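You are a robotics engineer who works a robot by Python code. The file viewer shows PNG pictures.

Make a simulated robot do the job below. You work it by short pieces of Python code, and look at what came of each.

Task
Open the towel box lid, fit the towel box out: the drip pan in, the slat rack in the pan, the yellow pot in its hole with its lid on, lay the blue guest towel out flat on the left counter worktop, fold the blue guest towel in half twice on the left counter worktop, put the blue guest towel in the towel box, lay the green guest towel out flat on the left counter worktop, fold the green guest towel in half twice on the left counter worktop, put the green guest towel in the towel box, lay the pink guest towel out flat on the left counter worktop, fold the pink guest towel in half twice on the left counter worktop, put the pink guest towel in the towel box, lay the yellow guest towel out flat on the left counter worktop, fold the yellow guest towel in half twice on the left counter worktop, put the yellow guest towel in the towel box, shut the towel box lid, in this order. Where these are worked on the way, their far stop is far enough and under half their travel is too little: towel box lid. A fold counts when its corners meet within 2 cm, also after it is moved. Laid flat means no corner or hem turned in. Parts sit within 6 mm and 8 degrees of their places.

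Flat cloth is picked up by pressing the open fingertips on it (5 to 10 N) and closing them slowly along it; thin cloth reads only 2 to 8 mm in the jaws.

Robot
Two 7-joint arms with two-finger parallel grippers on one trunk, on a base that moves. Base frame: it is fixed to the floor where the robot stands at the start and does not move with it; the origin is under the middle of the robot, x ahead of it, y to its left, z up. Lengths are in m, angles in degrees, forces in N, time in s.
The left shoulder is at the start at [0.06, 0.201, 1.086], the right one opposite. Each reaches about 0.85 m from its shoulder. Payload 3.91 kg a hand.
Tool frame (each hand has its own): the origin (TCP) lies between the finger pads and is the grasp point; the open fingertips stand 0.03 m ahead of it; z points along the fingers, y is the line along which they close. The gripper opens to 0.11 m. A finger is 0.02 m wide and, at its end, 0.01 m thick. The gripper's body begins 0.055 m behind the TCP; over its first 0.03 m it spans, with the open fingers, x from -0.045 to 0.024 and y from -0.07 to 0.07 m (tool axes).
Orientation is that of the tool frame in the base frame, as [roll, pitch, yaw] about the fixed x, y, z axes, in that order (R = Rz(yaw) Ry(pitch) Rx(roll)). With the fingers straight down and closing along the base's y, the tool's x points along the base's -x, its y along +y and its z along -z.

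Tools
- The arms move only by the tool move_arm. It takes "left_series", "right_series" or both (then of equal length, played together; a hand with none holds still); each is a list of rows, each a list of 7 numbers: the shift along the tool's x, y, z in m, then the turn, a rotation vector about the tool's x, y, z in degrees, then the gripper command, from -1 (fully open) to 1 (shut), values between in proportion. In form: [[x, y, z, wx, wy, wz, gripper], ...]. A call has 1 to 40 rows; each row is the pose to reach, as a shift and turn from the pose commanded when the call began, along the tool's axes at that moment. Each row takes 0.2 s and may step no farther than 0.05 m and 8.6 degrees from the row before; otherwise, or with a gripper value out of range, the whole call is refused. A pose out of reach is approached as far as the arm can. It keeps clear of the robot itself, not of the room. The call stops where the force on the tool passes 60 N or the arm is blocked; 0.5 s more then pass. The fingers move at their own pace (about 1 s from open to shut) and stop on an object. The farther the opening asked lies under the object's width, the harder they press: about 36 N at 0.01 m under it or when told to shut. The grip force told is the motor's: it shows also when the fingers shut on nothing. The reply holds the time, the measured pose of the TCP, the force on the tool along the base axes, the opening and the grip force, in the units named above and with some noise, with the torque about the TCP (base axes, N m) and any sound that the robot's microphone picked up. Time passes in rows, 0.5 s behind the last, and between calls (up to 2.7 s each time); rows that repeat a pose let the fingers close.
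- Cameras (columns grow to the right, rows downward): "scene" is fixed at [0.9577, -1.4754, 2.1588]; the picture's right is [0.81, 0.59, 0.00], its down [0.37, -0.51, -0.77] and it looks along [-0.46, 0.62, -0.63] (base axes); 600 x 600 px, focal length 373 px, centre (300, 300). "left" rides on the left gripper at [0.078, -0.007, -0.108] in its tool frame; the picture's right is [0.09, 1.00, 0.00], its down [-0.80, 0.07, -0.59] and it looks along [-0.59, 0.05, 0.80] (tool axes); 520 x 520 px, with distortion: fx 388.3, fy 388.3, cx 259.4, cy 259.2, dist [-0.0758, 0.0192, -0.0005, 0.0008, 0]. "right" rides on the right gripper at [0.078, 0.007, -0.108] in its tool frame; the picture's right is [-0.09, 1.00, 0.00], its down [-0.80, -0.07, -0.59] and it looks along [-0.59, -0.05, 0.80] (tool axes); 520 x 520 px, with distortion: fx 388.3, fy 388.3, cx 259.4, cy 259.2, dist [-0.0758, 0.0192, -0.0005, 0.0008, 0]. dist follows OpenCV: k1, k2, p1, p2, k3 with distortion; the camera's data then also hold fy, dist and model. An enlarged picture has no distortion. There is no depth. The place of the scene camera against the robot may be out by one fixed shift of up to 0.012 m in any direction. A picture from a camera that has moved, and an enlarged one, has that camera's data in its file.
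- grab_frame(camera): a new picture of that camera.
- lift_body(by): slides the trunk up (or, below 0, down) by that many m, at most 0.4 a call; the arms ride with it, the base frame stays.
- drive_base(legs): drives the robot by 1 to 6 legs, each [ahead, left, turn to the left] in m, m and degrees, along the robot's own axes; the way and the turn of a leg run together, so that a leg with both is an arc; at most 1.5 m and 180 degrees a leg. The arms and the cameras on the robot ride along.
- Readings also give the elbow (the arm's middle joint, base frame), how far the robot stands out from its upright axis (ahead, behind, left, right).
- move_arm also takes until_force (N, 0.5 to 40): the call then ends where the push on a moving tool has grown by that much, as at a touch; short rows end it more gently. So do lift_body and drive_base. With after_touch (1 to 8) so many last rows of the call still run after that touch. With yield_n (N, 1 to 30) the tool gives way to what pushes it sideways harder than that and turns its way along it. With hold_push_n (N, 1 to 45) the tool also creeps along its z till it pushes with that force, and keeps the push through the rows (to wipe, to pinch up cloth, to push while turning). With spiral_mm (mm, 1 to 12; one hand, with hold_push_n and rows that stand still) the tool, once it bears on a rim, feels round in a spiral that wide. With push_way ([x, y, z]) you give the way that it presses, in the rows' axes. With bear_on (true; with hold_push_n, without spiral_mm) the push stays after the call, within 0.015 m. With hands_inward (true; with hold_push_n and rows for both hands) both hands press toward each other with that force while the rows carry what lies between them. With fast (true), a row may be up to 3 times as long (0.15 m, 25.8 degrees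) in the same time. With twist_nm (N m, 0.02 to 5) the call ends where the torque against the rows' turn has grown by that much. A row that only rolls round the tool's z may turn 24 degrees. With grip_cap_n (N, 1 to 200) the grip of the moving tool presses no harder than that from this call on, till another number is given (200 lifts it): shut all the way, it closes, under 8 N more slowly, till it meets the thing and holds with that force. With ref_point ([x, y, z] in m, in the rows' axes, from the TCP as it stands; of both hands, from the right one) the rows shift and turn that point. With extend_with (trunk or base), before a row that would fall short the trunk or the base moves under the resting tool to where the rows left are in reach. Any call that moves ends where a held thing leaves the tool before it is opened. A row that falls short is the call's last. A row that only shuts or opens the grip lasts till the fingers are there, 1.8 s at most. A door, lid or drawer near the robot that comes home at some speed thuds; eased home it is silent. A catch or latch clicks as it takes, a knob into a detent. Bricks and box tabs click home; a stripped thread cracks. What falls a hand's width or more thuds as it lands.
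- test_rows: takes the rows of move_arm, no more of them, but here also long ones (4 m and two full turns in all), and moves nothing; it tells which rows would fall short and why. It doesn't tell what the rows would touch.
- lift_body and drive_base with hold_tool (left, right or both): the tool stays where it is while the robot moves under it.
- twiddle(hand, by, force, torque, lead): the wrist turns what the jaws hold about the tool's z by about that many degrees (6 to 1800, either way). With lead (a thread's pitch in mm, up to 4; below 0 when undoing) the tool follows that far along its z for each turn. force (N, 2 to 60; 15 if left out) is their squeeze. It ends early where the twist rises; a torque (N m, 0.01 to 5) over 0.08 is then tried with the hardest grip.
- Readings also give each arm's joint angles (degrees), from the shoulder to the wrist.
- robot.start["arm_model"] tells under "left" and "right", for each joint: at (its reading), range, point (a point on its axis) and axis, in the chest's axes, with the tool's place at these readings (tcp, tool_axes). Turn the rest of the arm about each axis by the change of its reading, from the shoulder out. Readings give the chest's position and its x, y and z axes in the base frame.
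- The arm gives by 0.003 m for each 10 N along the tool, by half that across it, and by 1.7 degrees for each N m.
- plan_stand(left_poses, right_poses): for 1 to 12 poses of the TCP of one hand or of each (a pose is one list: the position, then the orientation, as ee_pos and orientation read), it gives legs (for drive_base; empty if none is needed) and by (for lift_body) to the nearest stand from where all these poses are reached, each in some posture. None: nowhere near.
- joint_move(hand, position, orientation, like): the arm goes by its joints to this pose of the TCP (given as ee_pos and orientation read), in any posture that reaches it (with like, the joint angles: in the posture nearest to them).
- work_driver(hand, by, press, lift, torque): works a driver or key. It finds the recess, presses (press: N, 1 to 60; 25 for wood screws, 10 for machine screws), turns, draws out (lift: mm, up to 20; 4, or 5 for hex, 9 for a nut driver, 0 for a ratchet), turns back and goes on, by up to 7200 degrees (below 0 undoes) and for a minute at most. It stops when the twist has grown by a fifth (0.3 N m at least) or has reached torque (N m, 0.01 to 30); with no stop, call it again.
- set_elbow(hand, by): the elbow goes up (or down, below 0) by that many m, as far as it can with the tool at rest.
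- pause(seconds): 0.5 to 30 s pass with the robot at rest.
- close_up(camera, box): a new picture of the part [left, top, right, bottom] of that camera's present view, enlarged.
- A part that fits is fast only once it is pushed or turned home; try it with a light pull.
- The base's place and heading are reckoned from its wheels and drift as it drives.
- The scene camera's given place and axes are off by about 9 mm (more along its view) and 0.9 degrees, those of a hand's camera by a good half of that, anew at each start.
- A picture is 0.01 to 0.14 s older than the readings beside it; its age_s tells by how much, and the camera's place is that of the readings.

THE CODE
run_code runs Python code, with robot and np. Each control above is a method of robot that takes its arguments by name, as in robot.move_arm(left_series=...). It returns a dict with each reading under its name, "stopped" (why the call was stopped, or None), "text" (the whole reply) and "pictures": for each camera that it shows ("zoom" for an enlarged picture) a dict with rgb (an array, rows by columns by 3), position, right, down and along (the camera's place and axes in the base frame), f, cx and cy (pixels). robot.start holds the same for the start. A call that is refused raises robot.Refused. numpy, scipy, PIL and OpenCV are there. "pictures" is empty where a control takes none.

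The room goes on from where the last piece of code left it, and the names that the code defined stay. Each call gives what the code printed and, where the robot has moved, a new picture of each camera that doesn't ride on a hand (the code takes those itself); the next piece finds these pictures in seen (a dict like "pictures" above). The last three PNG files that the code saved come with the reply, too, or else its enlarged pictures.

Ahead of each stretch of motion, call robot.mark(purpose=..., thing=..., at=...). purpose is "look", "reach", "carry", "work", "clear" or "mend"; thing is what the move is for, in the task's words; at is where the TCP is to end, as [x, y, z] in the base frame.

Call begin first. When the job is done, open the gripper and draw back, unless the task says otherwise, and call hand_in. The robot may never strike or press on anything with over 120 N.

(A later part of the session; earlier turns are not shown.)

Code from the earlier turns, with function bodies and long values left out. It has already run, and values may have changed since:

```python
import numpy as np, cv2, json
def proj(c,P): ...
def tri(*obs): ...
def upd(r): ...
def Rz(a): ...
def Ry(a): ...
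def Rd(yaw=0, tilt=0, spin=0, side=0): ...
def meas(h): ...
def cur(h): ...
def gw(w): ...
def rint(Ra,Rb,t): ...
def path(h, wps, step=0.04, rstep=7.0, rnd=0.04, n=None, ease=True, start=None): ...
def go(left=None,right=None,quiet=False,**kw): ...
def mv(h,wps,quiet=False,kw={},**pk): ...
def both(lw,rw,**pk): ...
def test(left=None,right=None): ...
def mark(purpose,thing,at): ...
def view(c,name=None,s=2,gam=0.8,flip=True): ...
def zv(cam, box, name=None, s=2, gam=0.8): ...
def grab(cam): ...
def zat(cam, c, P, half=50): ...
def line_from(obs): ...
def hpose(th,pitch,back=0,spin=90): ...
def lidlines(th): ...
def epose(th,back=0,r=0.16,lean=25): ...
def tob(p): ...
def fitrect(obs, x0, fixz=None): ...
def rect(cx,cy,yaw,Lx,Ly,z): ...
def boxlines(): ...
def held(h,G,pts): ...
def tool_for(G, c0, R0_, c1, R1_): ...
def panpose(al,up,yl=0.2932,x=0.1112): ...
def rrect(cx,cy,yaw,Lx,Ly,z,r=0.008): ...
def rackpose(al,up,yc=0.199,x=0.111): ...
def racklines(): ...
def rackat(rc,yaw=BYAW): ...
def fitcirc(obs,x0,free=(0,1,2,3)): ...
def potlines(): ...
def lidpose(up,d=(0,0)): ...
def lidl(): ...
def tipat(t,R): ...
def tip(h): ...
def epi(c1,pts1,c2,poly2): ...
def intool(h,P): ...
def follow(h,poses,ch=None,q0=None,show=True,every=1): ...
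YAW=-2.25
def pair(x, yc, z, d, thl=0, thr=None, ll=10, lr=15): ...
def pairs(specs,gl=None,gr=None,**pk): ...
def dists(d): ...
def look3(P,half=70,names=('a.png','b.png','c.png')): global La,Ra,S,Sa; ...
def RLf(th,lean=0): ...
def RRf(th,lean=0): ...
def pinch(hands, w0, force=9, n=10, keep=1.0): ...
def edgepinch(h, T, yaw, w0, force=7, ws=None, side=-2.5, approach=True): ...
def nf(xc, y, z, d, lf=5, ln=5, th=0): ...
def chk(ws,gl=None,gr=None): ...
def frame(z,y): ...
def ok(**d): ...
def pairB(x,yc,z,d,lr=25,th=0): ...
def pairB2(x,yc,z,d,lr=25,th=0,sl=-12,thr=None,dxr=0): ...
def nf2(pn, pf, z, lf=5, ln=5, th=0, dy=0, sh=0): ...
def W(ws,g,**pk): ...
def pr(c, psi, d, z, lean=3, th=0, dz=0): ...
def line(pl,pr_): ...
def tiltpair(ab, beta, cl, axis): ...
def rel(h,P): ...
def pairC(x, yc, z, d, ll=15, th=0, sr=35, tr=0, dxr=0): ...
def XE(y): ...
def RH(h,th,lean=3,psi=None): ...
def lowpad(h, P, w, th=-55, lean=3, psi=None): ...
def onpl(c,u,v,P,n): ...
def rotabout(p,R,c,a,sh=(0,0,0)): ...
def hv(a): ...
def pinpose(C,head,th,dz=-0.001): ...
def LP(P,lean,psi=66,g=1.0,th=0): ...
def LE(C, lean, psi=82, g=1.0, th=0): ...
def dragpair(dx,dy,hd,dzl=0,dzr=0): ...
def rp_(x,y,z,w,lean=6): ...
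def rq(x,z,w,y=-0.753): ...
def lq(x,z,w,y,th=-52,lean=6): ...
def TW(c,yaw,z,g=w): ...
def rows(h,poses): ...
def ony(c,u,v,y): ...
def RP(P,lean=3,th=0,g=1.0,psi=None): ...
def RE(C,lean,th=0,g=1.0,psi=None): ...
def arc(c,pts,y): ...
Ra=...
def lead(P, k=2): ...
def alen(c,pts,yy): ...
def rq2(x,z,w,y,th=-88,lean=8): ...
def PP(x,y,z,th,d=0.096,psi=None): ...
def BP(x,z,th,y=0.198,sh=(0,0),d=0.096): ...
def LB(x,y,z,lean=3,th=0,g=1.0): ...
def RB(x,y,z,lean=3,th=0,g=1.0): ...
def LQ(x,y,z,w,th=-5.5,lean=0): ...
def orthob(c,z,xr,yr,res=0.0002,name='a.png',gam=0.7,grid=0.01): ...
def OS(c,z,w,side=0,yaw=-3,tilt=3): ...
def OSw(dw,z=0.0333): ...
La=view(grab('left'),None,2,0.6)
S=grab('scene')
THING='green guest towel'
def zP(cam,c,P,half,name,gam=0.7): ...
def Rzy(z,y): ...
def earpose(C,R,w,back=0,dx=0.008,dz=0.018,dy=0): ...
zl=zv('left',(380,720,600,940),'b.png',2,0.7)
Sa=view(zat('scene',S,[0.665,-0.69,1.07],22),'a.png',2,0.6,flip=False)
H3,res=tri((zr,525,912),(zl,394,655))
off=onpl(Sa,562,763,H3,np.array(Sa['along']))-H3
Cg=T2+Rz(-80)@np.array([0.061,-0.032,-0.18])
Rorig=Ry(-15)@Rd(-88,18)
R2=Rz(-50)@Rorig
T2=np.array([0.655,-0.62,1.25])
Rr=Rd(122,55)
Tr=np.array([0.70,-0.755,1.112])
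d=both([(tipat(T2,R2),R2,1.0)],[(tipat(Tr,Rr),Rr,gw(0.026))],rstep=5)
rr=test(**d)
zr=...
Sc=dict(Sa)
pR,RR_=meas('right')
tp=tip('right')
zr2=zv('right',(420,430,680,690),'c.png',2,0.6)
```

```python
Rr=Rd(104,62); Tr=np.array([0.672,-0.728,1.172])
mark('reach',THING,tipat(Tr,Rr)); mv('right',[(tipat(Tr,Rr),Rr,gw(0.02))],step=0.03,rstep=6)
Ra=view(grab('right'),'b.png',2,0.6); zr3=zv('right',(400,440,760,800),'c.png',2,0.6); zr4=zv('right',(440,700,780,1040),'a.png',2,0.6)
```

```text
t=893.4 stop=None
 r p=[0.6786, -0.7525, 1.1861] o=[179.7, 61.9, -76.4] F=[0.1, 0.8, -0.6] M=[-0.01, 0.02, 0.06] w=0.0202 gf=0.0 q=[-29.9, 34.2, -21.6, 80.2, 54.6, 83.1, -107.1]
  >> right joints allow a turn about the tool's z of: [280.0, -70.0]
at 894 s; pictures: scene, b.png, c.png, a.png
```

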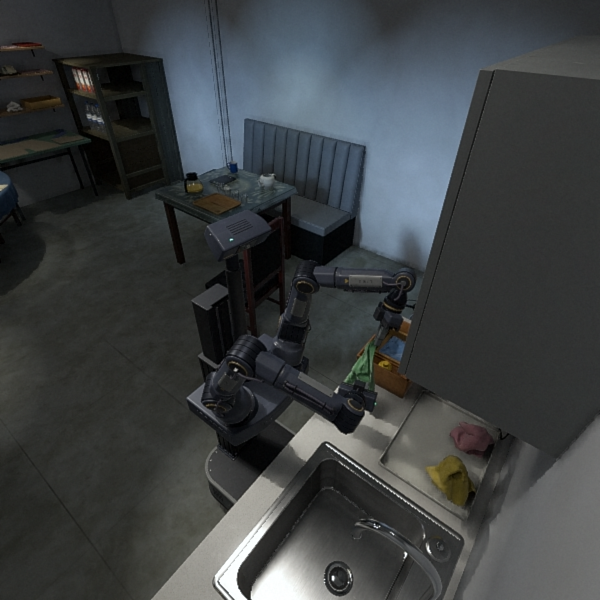

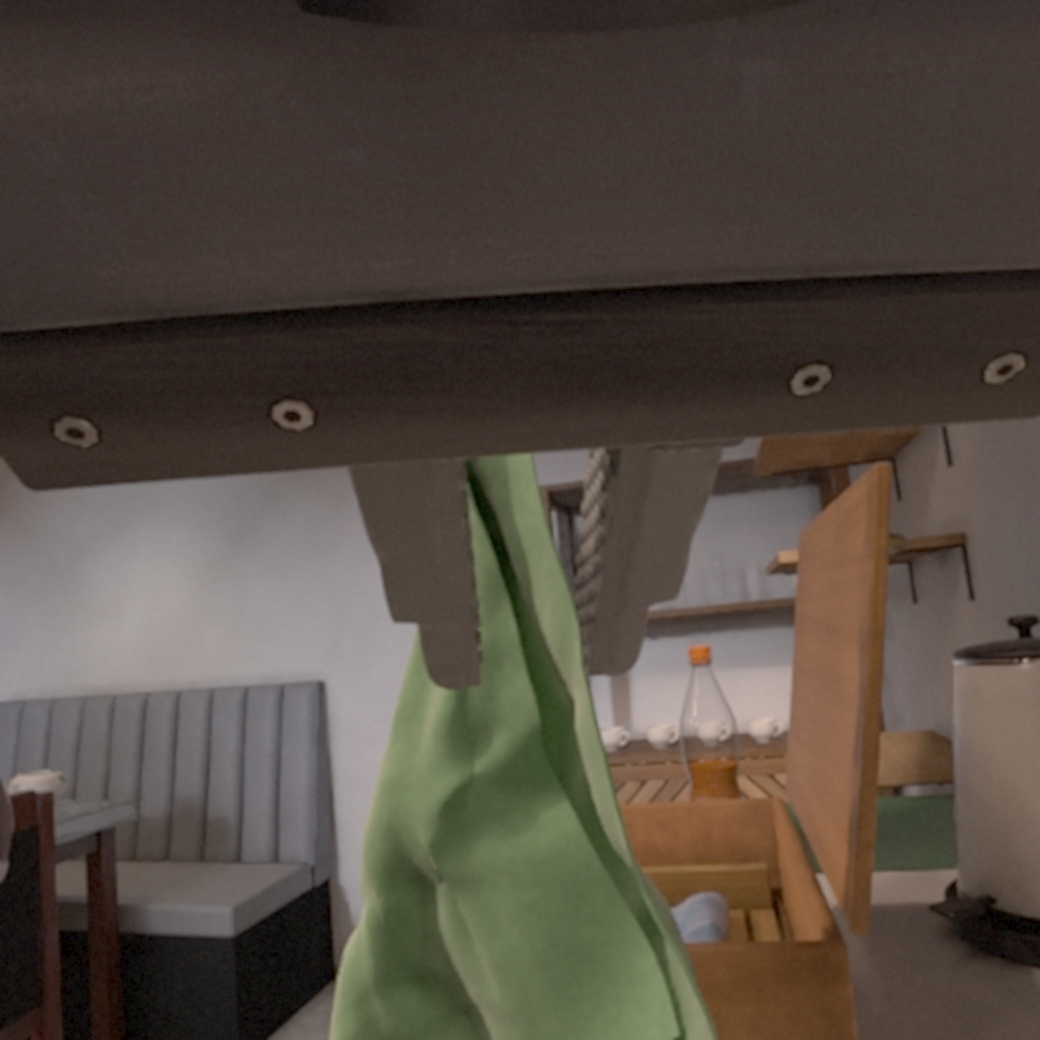

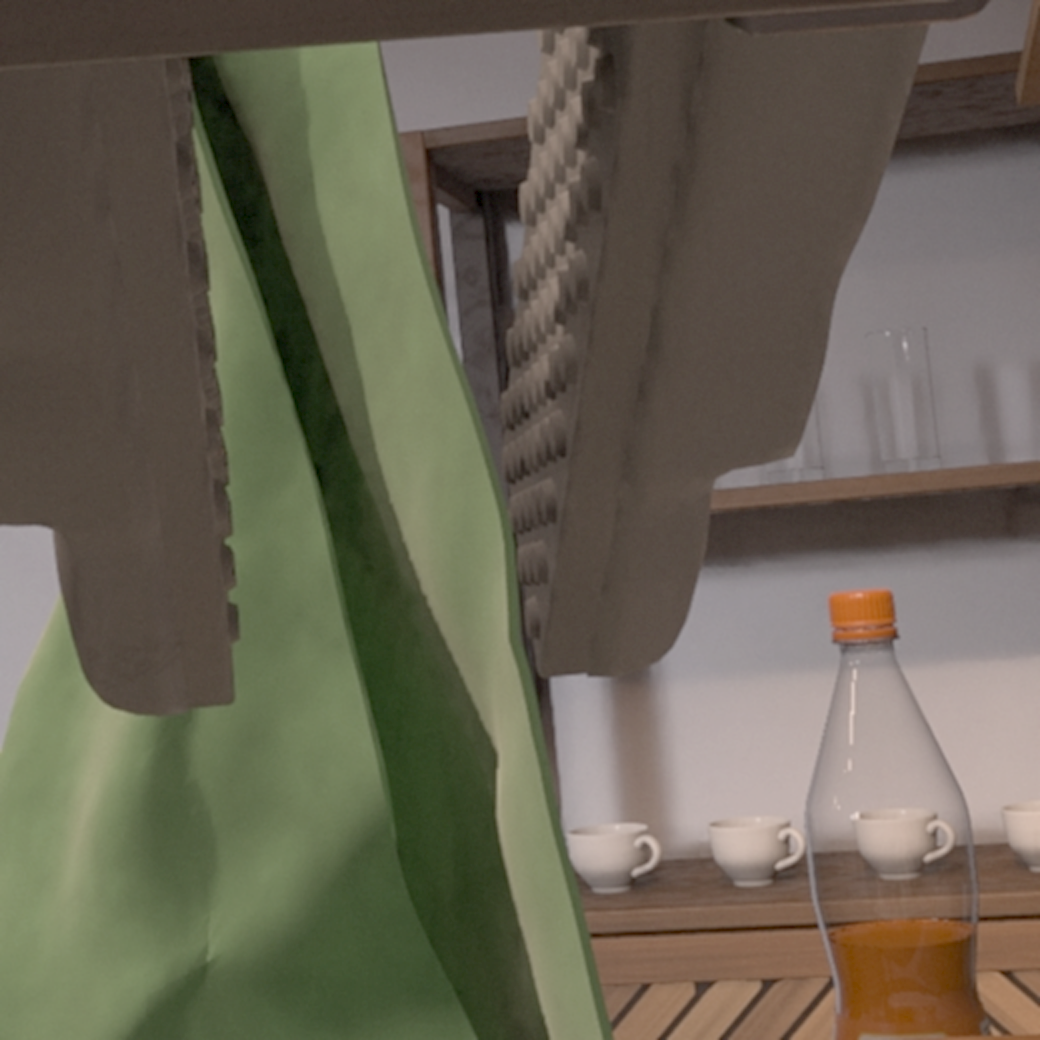

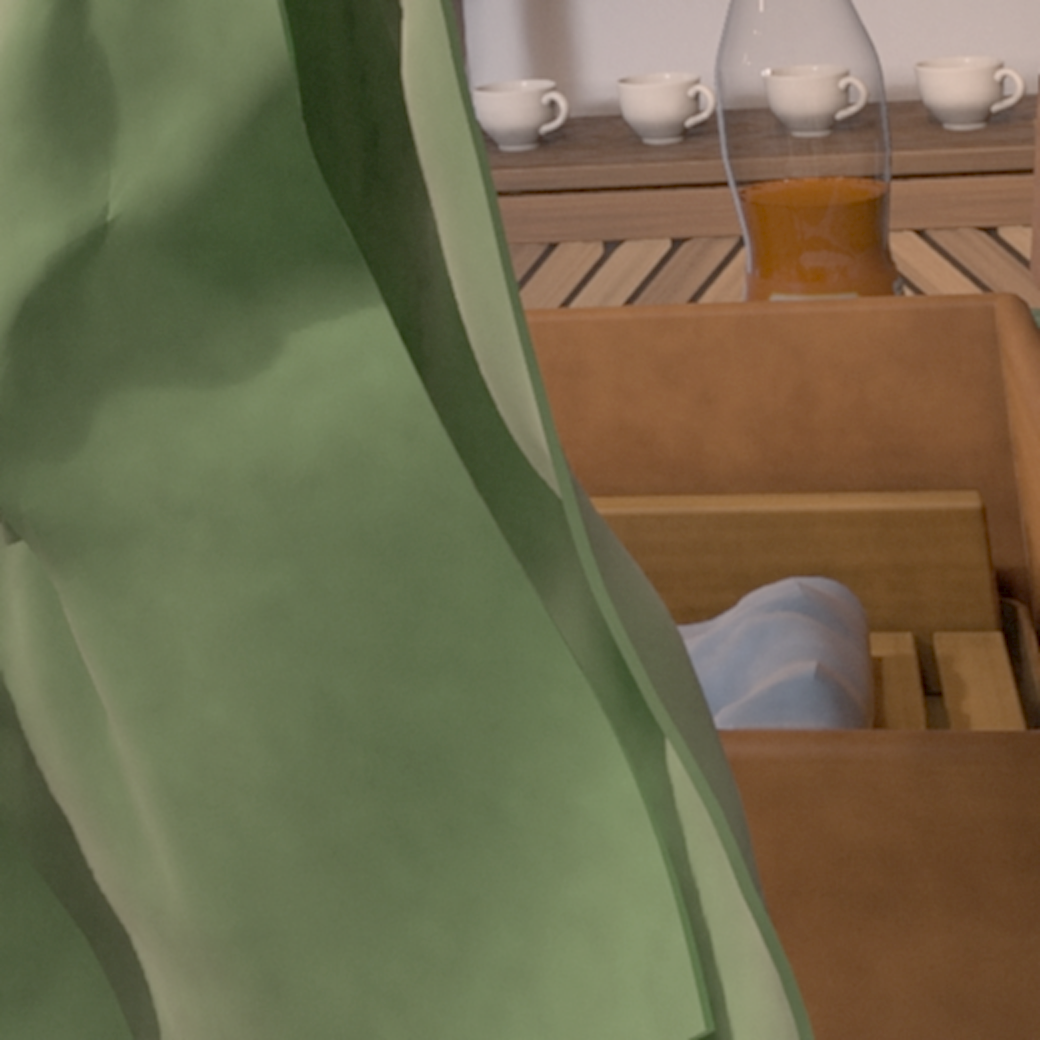

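```python
print('corner1',tri((zr,668,660),(zr4,712,1031)),'dimple',tri((zr2,320,450),(zr4,108,218)),'notch',tri((zr2,241,808),(zr4,20,543)))
h1=[(282,0),(305,125),(325,185),(380,295),(470,475),(560,635),(630,765),(675,880),(712,1031)]
print('E1'); A1=epi(zr2,[(480,110),(498,260),(545,385),(600,495),(640,620),(682,725)],zr4,[(260,-100)]+h1)+epi(zr,[(632,445),(660,525),(666,590)],zr4,h1)
h2=[(425,-80),(448,0),(500,215),(565,495),(600,600),(670,735),(760,920),(805,1035),(830,1110)]
print('E2'); A2=epi(zr2,[(612,110),(632,260),(655,420),(680,570)],zr4,h2)+epi(zr,[(660,500),(685,600),(695,680)],zr4,h2)
```

```text
corner1 (array([ 0.6911, -0.6778,  1.0676]), [0.0006, 0.0006]) dimple (array([ 0.6373, -0.6556,  1.1331]), [0.0002, 0.0002]) notch (array([ 0.6248, -0.6537,  1.1009]), [0.0003, 0.0003])
E1
(480, 110) [266. -72.] [ 0.6567 -0.6566  1.1613] [0.0001, 0.0001]
(498, 260) [294.  65.] [ 0.6591 -0.6603  1.1479] [0.0, 0.0]
(545, 385) [319. 166.] [ 0.6596 -0.6543  1.137 ] [0.0, 0.0]
(600, 495) [363. 261.] [ 0.6629 -0.652   1.127 ] [0.0, 0.0]
(640, 620) [427. 388.] [ 0.6694 -0.6601  1.1165] [0.0, 0.0]
(682, 725) [476. 486.] [ 0.6737 -0.6627  1.108 ] [0.0001, 0.0001]
(632, 445) [616. 738.] [ 0.685  -0.6688  1.0879] [0.0, 0.0]
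(660, 525) [663. 848.] [ 0.6883 -0.671   1.0796] [0.0, 0.0]
(666, 590) [690. 942.] [ 0.6901 -0.6751  1.0738] [0.0, 0.0]
E2
(612, 110) [436. -41.] [ 0.6758 -0.671   1.158 ] [0.0, 0.0]
(632, 260) [471.  96.] [ 0.6783 -0.6751  1.1457] [0.0, 0.0]
(655, 420) [507. 244.] [ 0.6806 -0.6783  1.1331] [0.0, 0.0]
(680, 570) [538. 379.] [ 0.6822 -0.6795  1.1217] [0.0001, 0.0001]
(660, 500) [726. 850.] [ 0.6944 -0.6854  1.0857] [0.0, 0.0]
(685, 600) [ 793. 1003.] [ 0.6986 -0.6917  1.0773] [0.0, 0.0]
(695, 680) [ 830. 1110.] [ 0.7004 -0.6947  1.0708] [0.0004, 0.0004]
at 894 s; pictures: none, as the robot has not moved
```

```python
Rr=Rd(118,60); Hm=np.array([0.6893,-0.6830,1.101]); hd=np.array([0.30,-0.31,-0.90])
e0=earpose(Hm,Rr,0.02,0.04,0,0.013); e1=earpose(Hm,Rr,0.02,0,0,0.013)
P=path('right',[e0,e1],step=0.03,rnd=0.012)
rr=test(right=P)
if 'every row' in rr['text']:
    mark('reach',THING,e1[0]); go(right=P)
    look3([0.69,-0.68,1.1],30); zr=zv('right',(400,520,740,860),'c.png',2,0.6); zl=zv('left',(250,760,530,1040),'b.png',2,0.7)
```

```text
every row is in reach
t=895.4 stop=None
 r p=[0.696, -0.6943, 1.1089] o=[179.8, 60.0, -62.0] F=[-0.4, 0.9, -0.8] M=[0.0, 0.02, 0.04] w=0.0202 gf=0.0 q=[-29.0, 51.8, -18.0, 67.1, 52.7, 88.4, -113.9]
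  >> right joints allow a turn about the tool's z of: [290.0, -60.0]
at 896 s; pictures: scene, a.png, c.png, b.png
```

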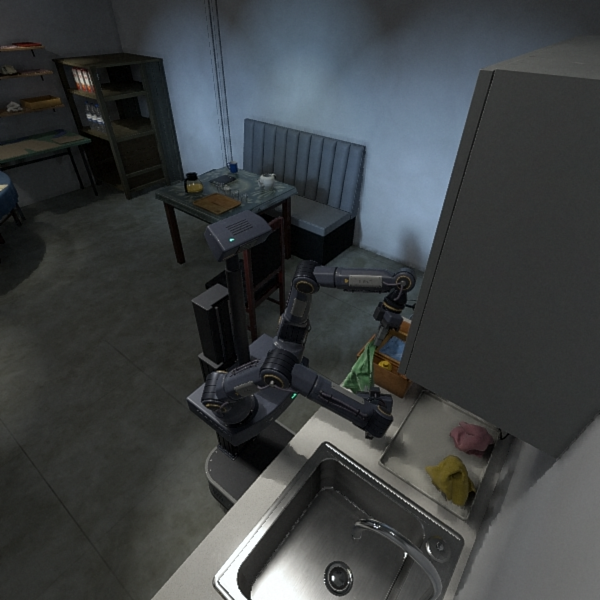

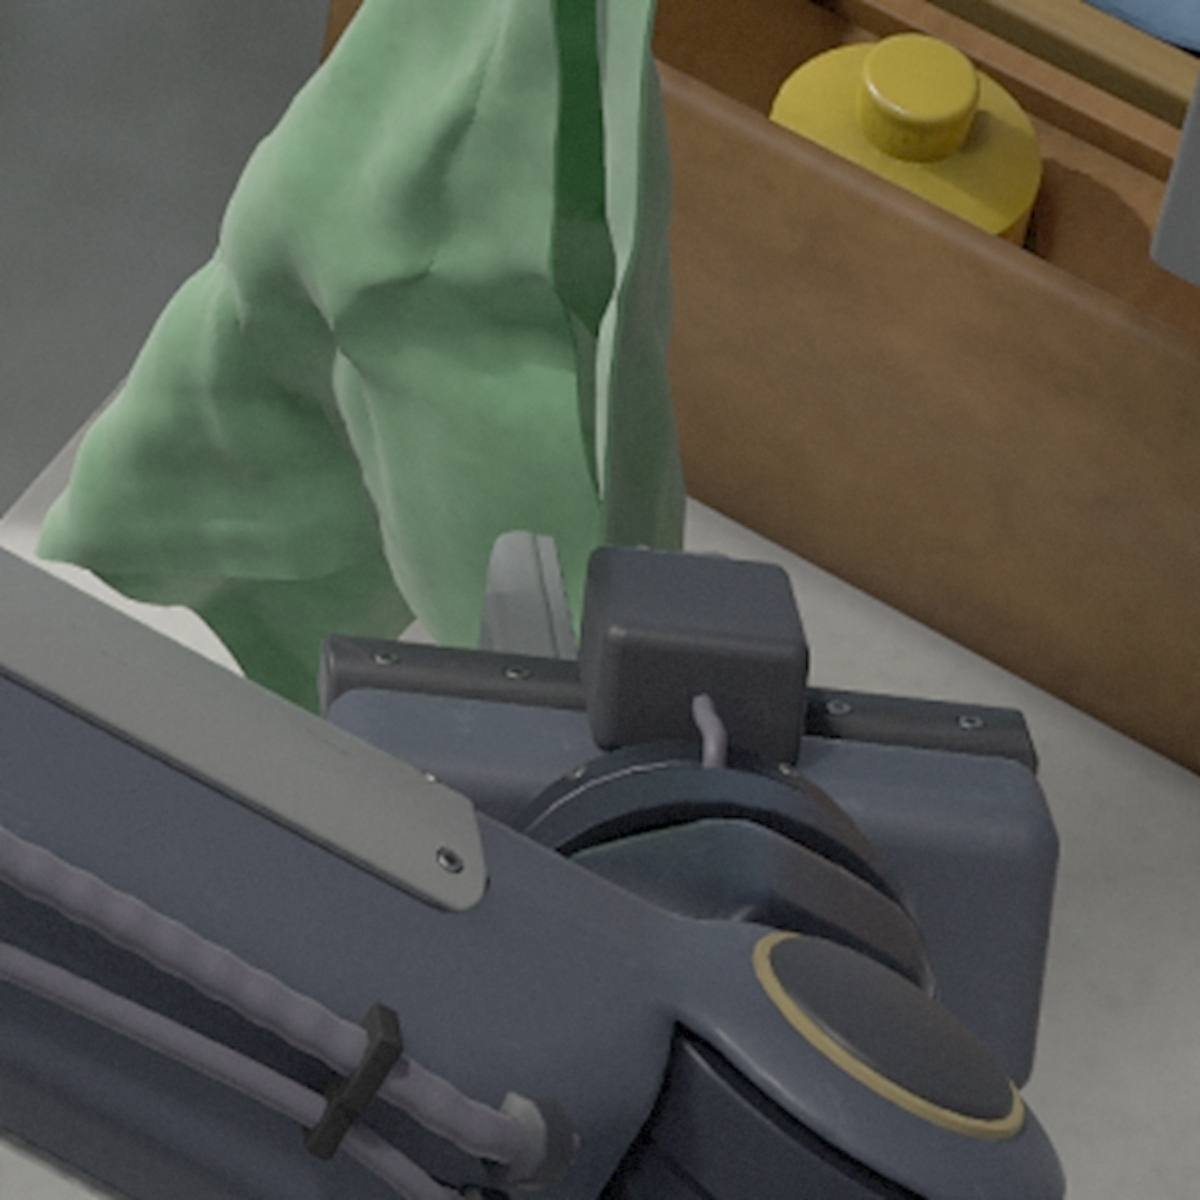

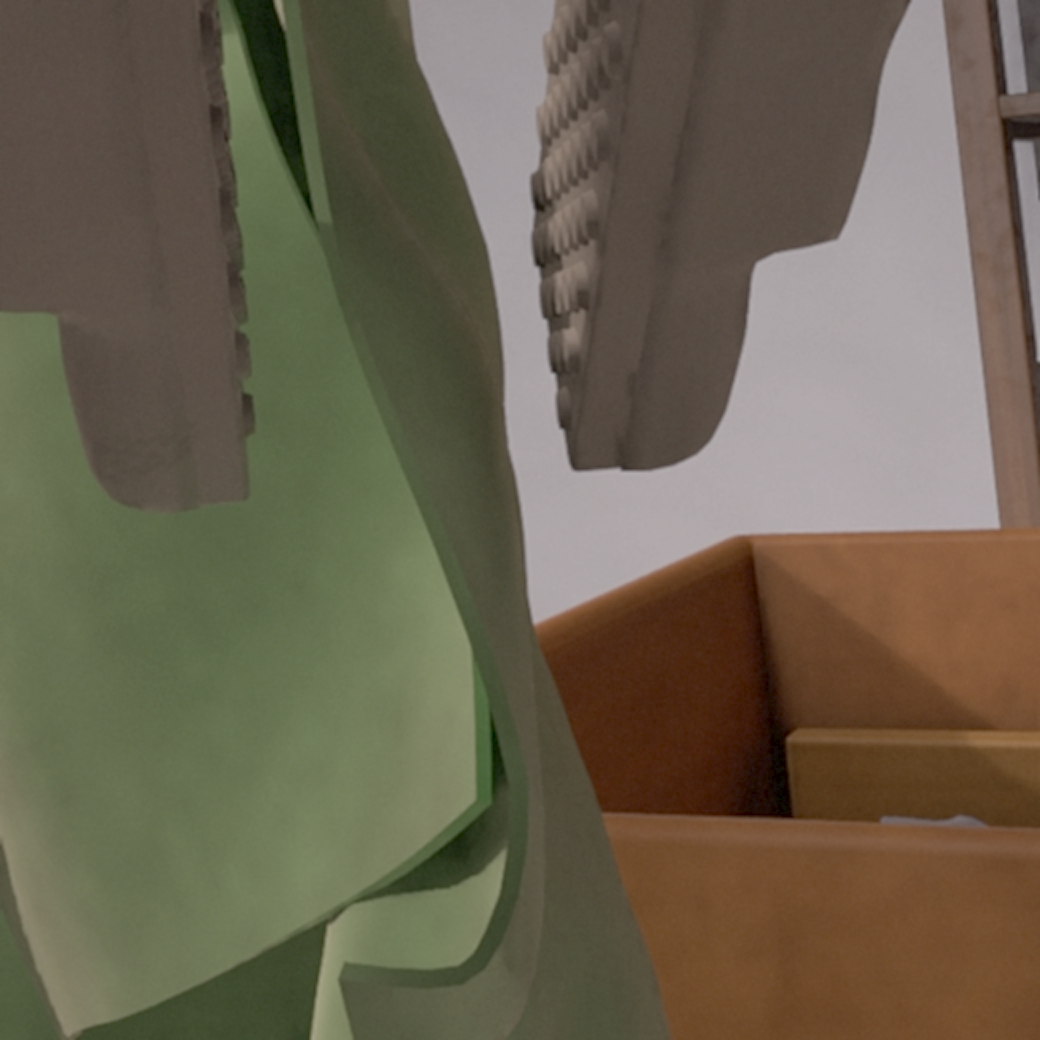

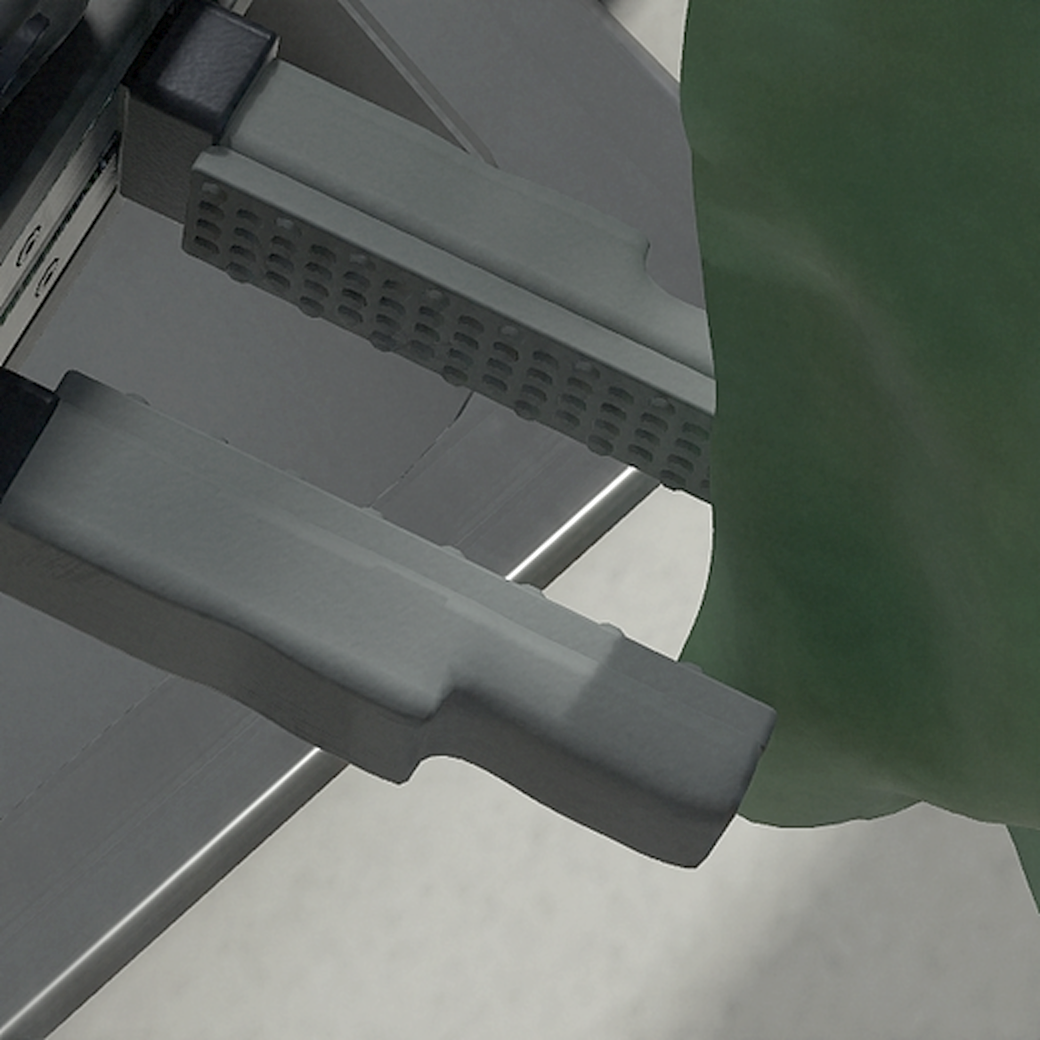

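```python
H2=np.array([0.6995,-0.6932,1.070])
e2=earpose(H2,Rr,0.008,0,0,0.015); e1b=earpose(Hm,Rr,0.008,0,0,0.014)
P=[e1b,e1b]+path('right',[e2],step=0.009,start=e1b)
mark('work',THING,e2[0]); go(right=P)
zr=zv('right',(400,520,740,860),'c.png',2,0.6); zl=zv('left',(250,760,530,1040),'b.png',2,0.7)
```

```text
t=898.2 stop=None
 r p=[0.7053, -0.7042, 1.0776] o=[179.5, 60.0, -62.2] F=[-0.2, 0.9, -0.5] M=[-0.03, 0.01, 0.07] w=0.0083 gf=0.0 q=[-26.4, 54.7, -17.4, 66.9, 52.1, 87.7, -117.2]
  >> right joints allow a turn about the tool's z of: [290.0, -60.0]
at 898 s; pictures: scene, c.png, b.png
```

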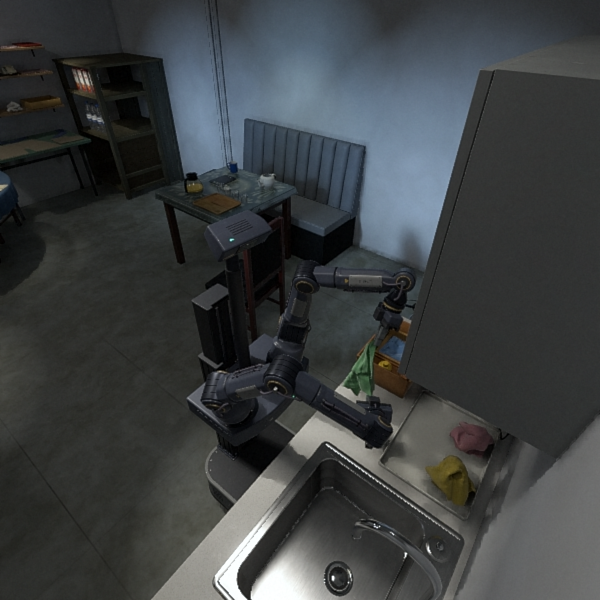

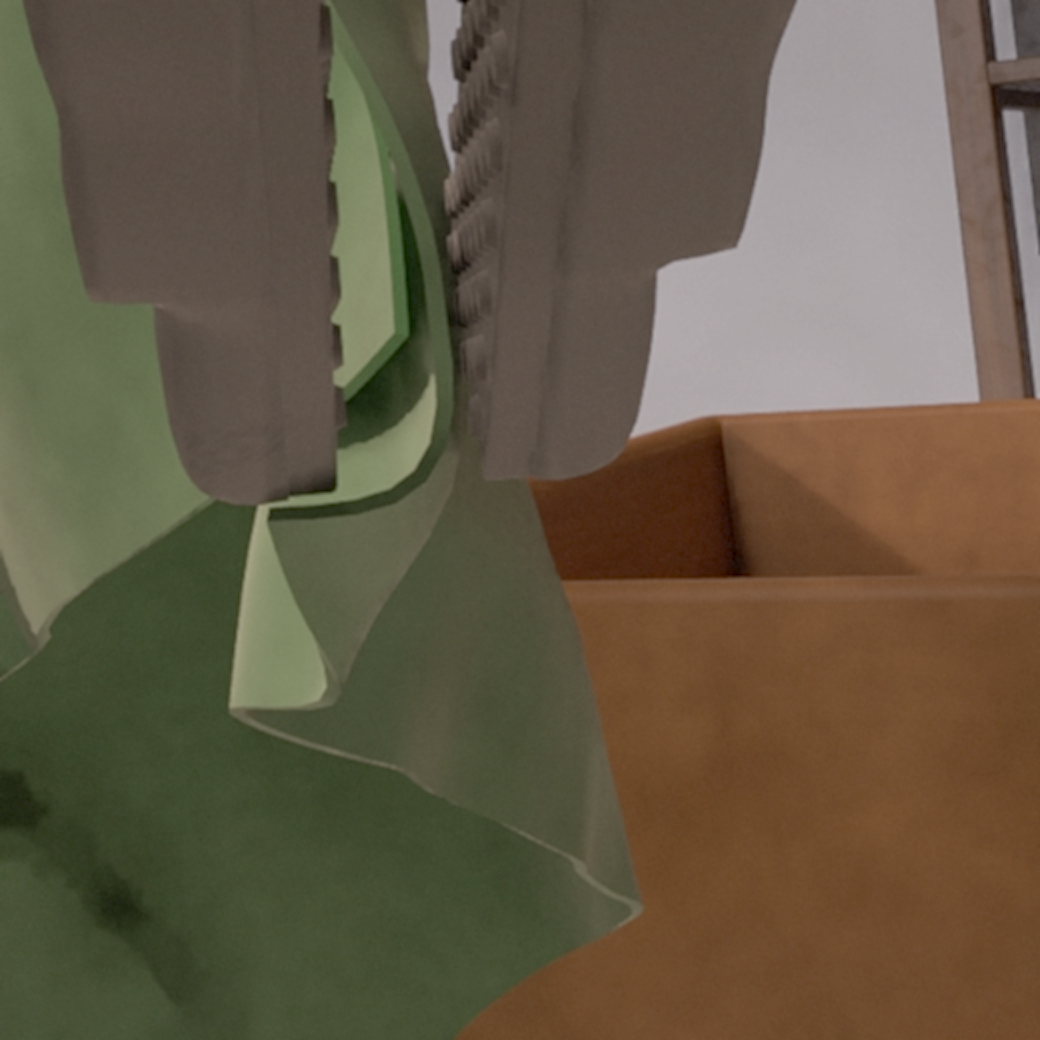

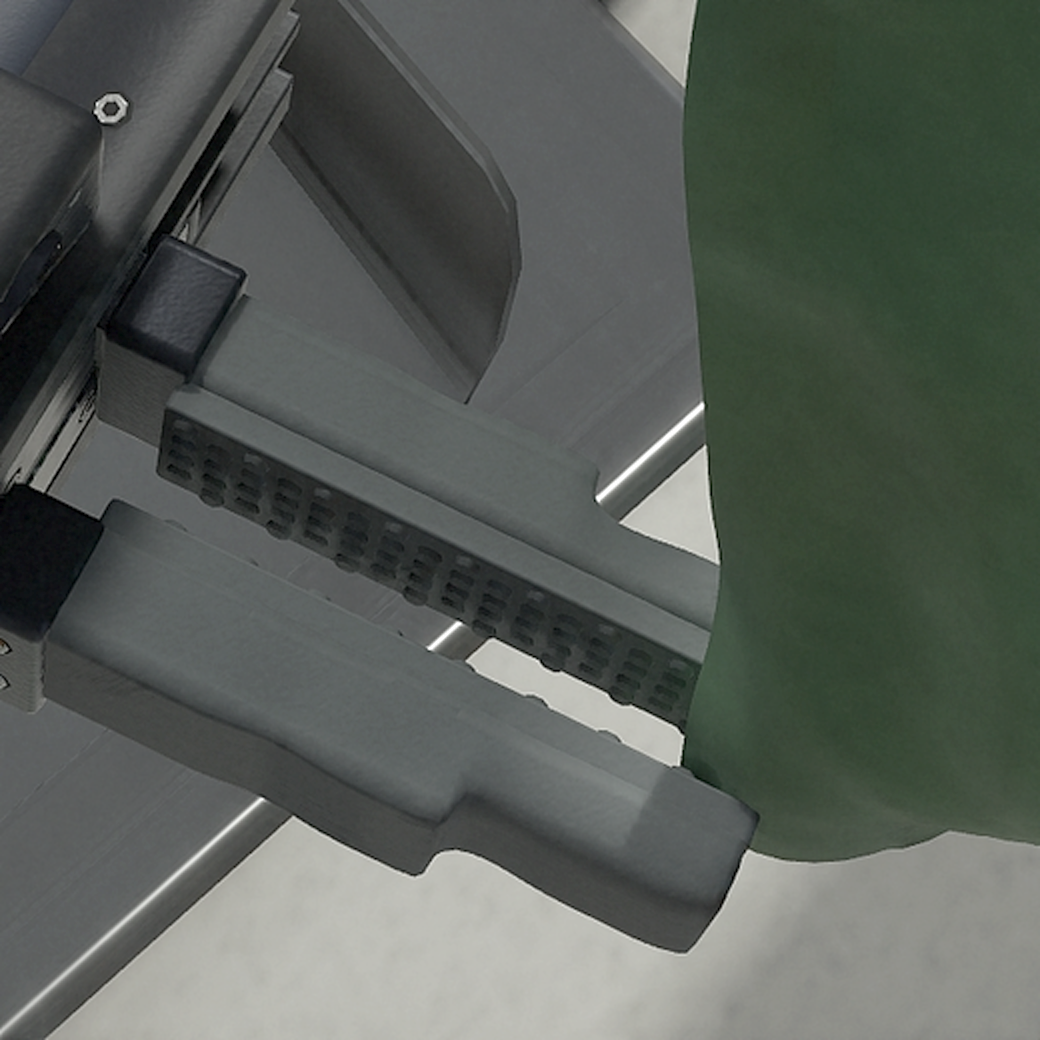

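```python
p,R=cur('right'); g=gw(0.008)
e3=(p+0.008*R[:,0]+0.008*R[:,2]-0.002*R[:,1],R,g)
print(R[:,1])
mark('work',THING,e3[0]); go(right=[(p+0.001*R[:,0]+0.004*R[:,2],R,g),(p+0.004*R[:,0]+0.007*R[:,2]-0.001*R[:,1],R,g),e3])
zr=zv('right',(400,520,740,860),'c.png',2,0.6); zl=zv('left',(250,760,530,1040),'b.png',2,0.7)
```

```text
[-0.8829 -0.4695  0.    ]
t=899.3 stop=None
 r p=[0.7061, -0.7007, 1.0665] o=[179.5, 60.0, -62.2] F=[-0.3, 1.1, -0.3] M=[-0.05, -0.01, 0.05] w=0.0083 gf=0.0 q=[-26.1, 55.8, -17.0, 67.0, 52.2, 86.7, -118.0]
  >> right joints allow a turn about the tool's z of: [290.0, -60.0]
at 900 s; pictures: scene, c.png, b.png
```

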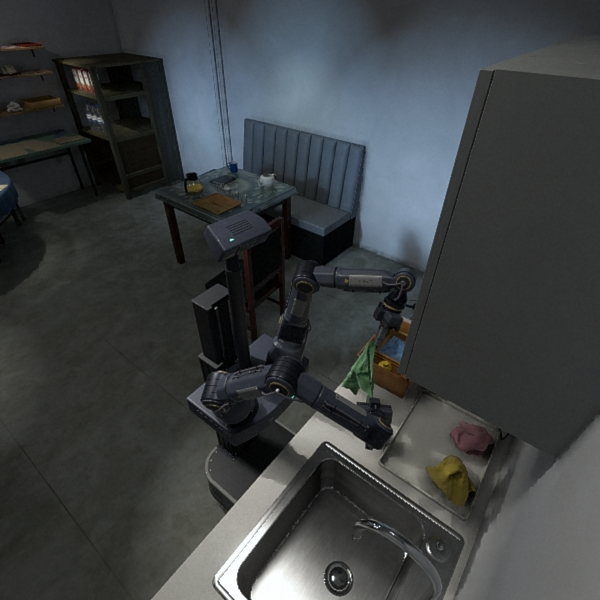

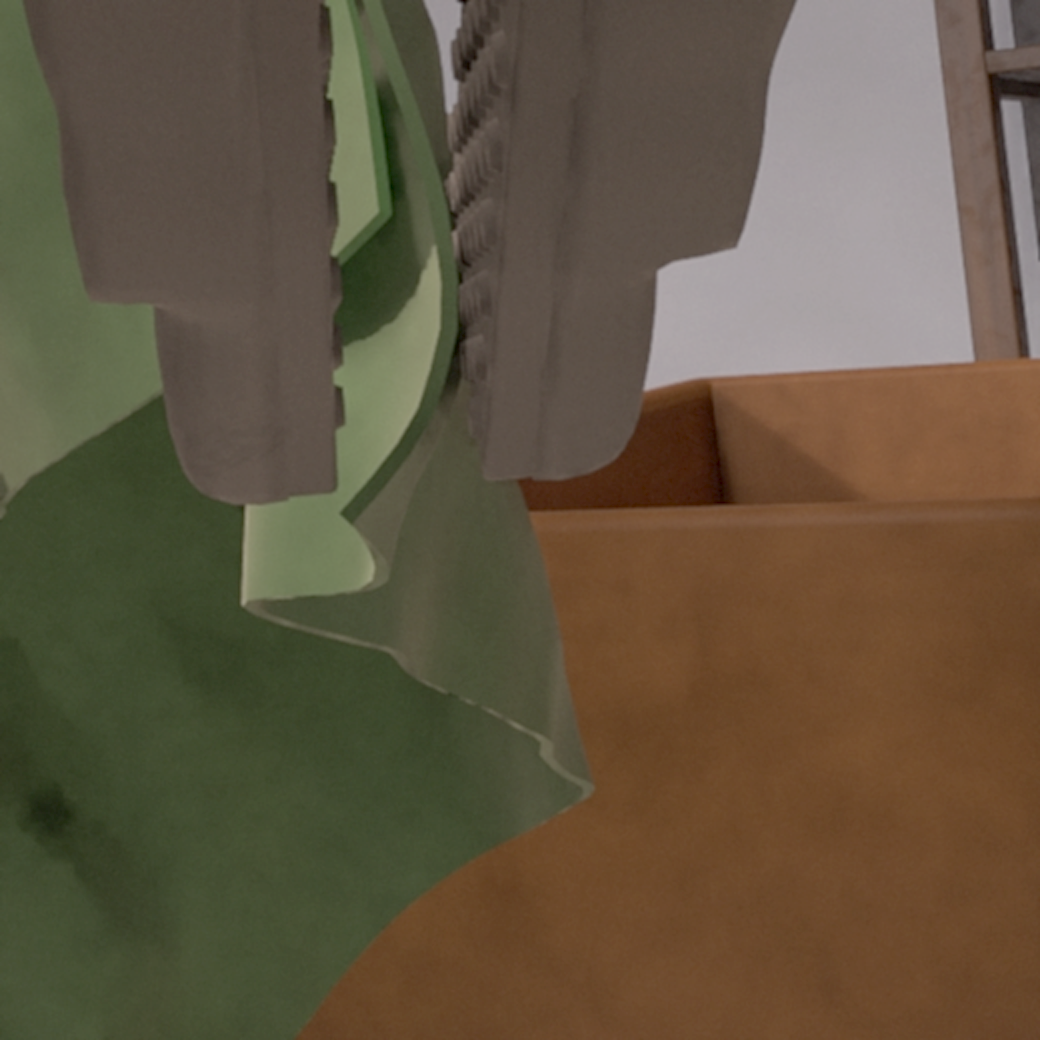

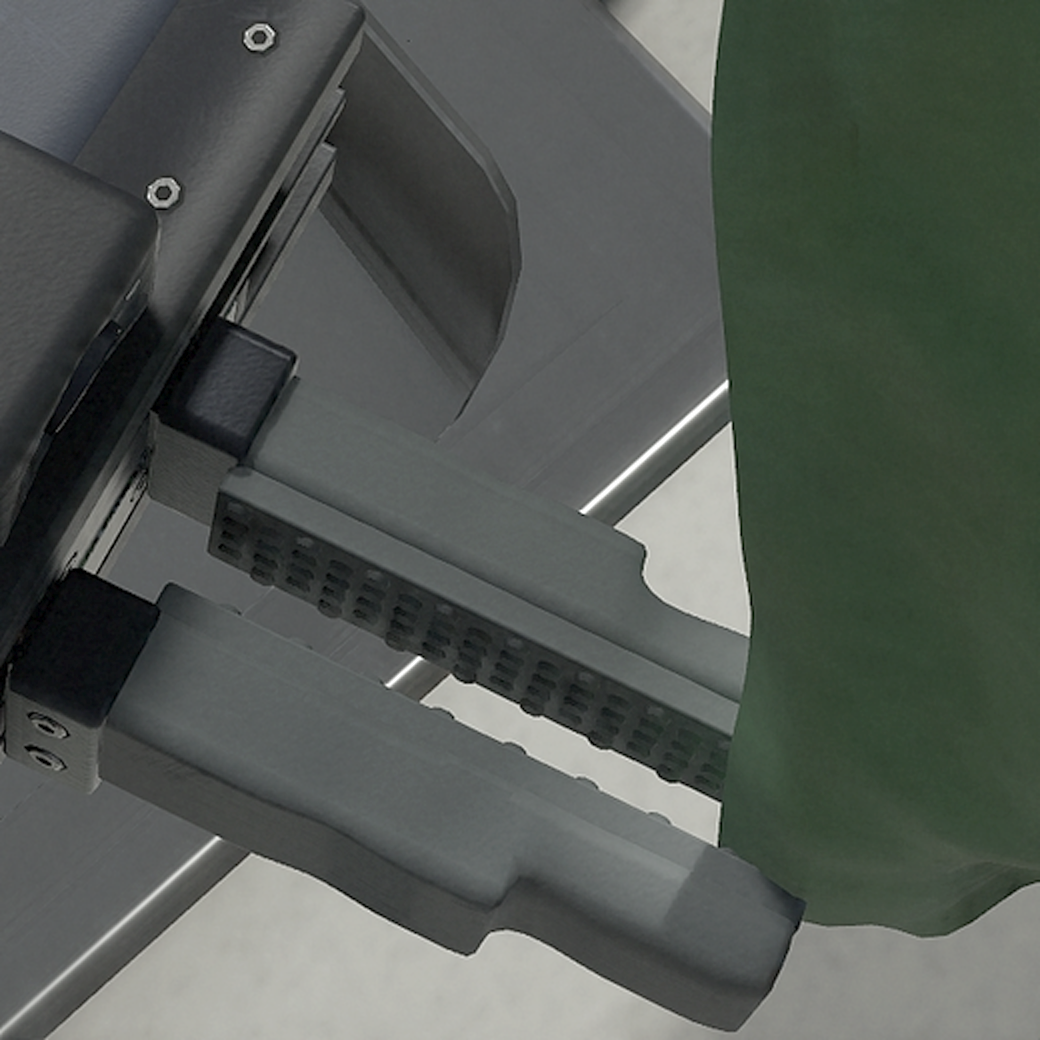

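```python
p,R=cur('right')
mark('reach',THING,p)
r=go(right=[(p+0.002*R[:,2]-0.002*R[:,1],R,1.0),(p+0.004*R[:,2]-0.002*R[:,1],R,1.0),(p+0.004*R[:,2]-0.002*R[:,1],R,1.0),(p+0.004*R[:,2]-0.002*R[:,1],R,1.0),(p+0.004*R[:,2]-0.002*R[:,1],R,1.0)])
zr=zv('right',(400,520,740,860),'c.png',2,0.6); zl=zv('left',(250,760,530,1040),'b.png',2,0.7)
print(np.linalg.norm(tip('left')-tip('right')))
```

```text
t=900.8 stop=None
 r p=[0.7065, -0.6965, 1.0647] o=[-179.6, 60.1, -61.5] F=[-0.1, 1.0, -0.6] M=[-0.03, 0.01, 0.07] w=0.0018 gf=18.5 q=[-26.2, 56.2, -16.7, 66.9, 52.4, 86.1, -118.3]
  >> right joints allow a turn about the tool's z of: [290.0, -60.0]
0.2109692391801515
at 901 s; pictures: scene, c.png, b.png
```

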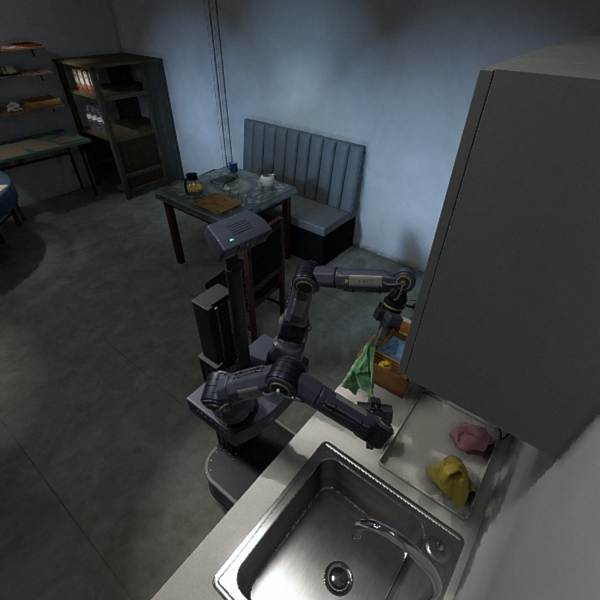

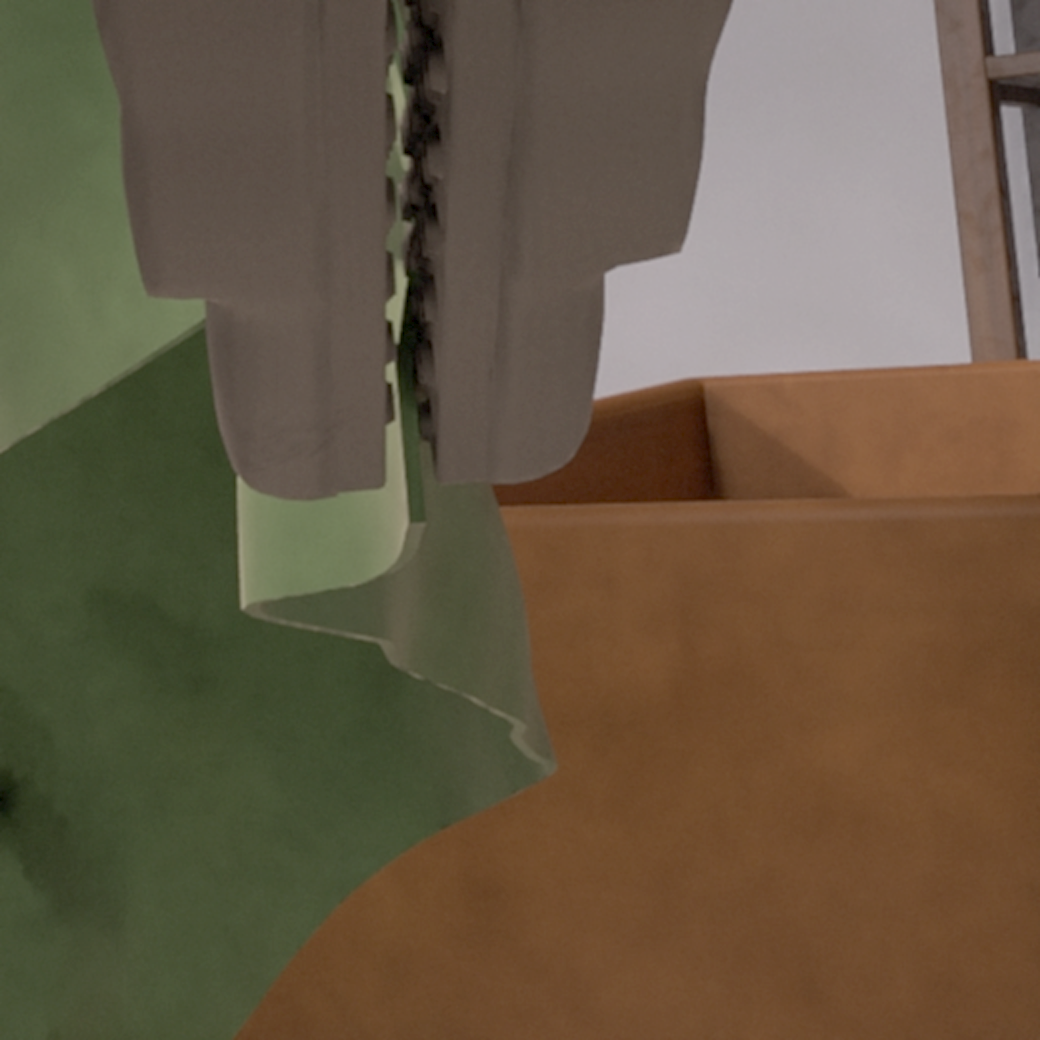

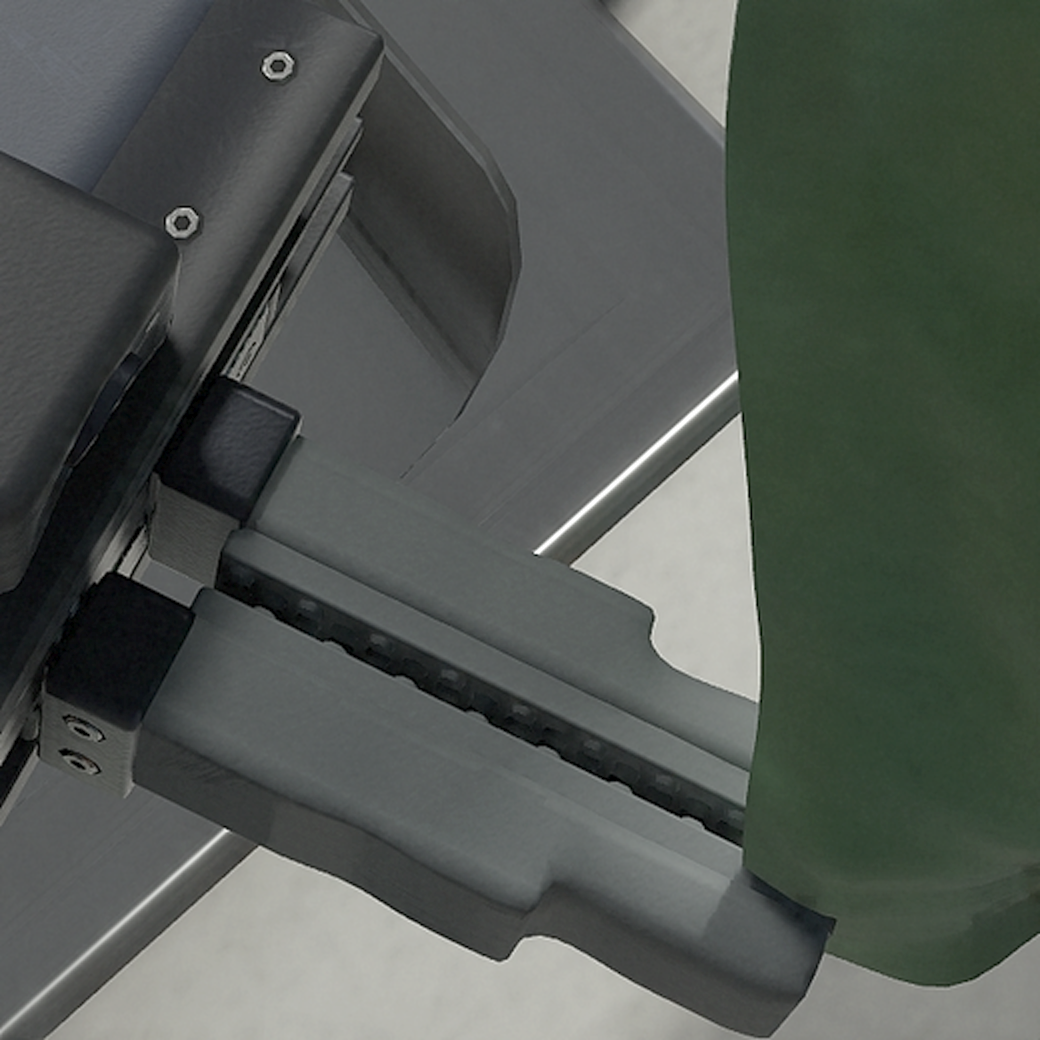

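```python
def pairF(x,yc,z,d,th=0,sl=15,lr=6):
    ey=Rz(YAW)@np.array([0,1.,0]); c=np.array([x,yc+(x-0.55)*np.tan(np.radians(YAW)),z])
    RL=Rz(YAW)@Ry(th*0.5)@Rd(180,0,0,sl); RR=RH('right',th,lr)
    return (tipat(c+ey*d/2,RL),RL),(tipat(c-ey*d/2,RR),RR)
pl,Rl=cur('left'); pr0,Rr0=cur('right')
w3=pairF(0.485,-0.697,1.165,0.203,-8,22,6); RLe=w3[0][1]; RRe=w3[1][1]
def tp_(T,R): return (tipat(np.array(T),R),R)
w1=(tp_([0.64,-0.612,1.245],rint(Rl,RLe,0.3)),tp_([0.665,-0.758,1.112],rint(Rr0,RRe,0.35)))
w2=(tp_([0.575,-0.60,1.215],rint(Rl,RLe,0.7)),tp_([0.58,-0.792,1.16],rint(Rr0,RRe,0.75)))
d=W([w1,w2,w3],1.0,step=0.03,rstep=6)
def dists(d): return [round(float(np.linalg.norm((a[0]+0.03*a[1][:,2])-(b[0]+0.03*b[1][:,2]))),3) for a,b in zip(d['left'],d['right'])]
print(dists(d)); rr=test(**d)
if 'every row' in rr['text']:
    mark('carry',THING,d['right'][-1][0]); go(**d); look3([0.49,-0.70,1.06],55)
```

```text
[0.205, 0.199, 0.196, 0.195, 0.195, 0.195, 0.195, 0.197, 0.199, 0.199, 0.2, 0.202, 0.203]
every row is in reach
t=904.6 stop=None
 l p=[0.4872, -0.5815, 1.1922] o=[158.0, -4.1, -2.2] F=[-0.2, 0.3, 0.4] M=[-0.02, -0.03, 0.06] w=0.0018 gf=35.9 q=[-106.5, 39.4, -138.1, 112.6, -150.8, -96.0, -36.0]
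 r p=[0.4757, -0.7978, 1.1944] o=[-171.9, 5.9, -91.2] F=[0.4, 0.6, -0.2] M=[-0.09, 0.09, 0.01] w=0.0018 gf=17.9 q=[-88.7, 4.0, -34.0, 105.9, -12.7, 77.9, -33.8]
  >> left joints allow a turn about the tool's z of: [150.0, -230.0] | right joints allow a turn about the tool's z of: [210.0, -140.0]
at 906 s; pictures: scene, a.png, b.png, c.png
```

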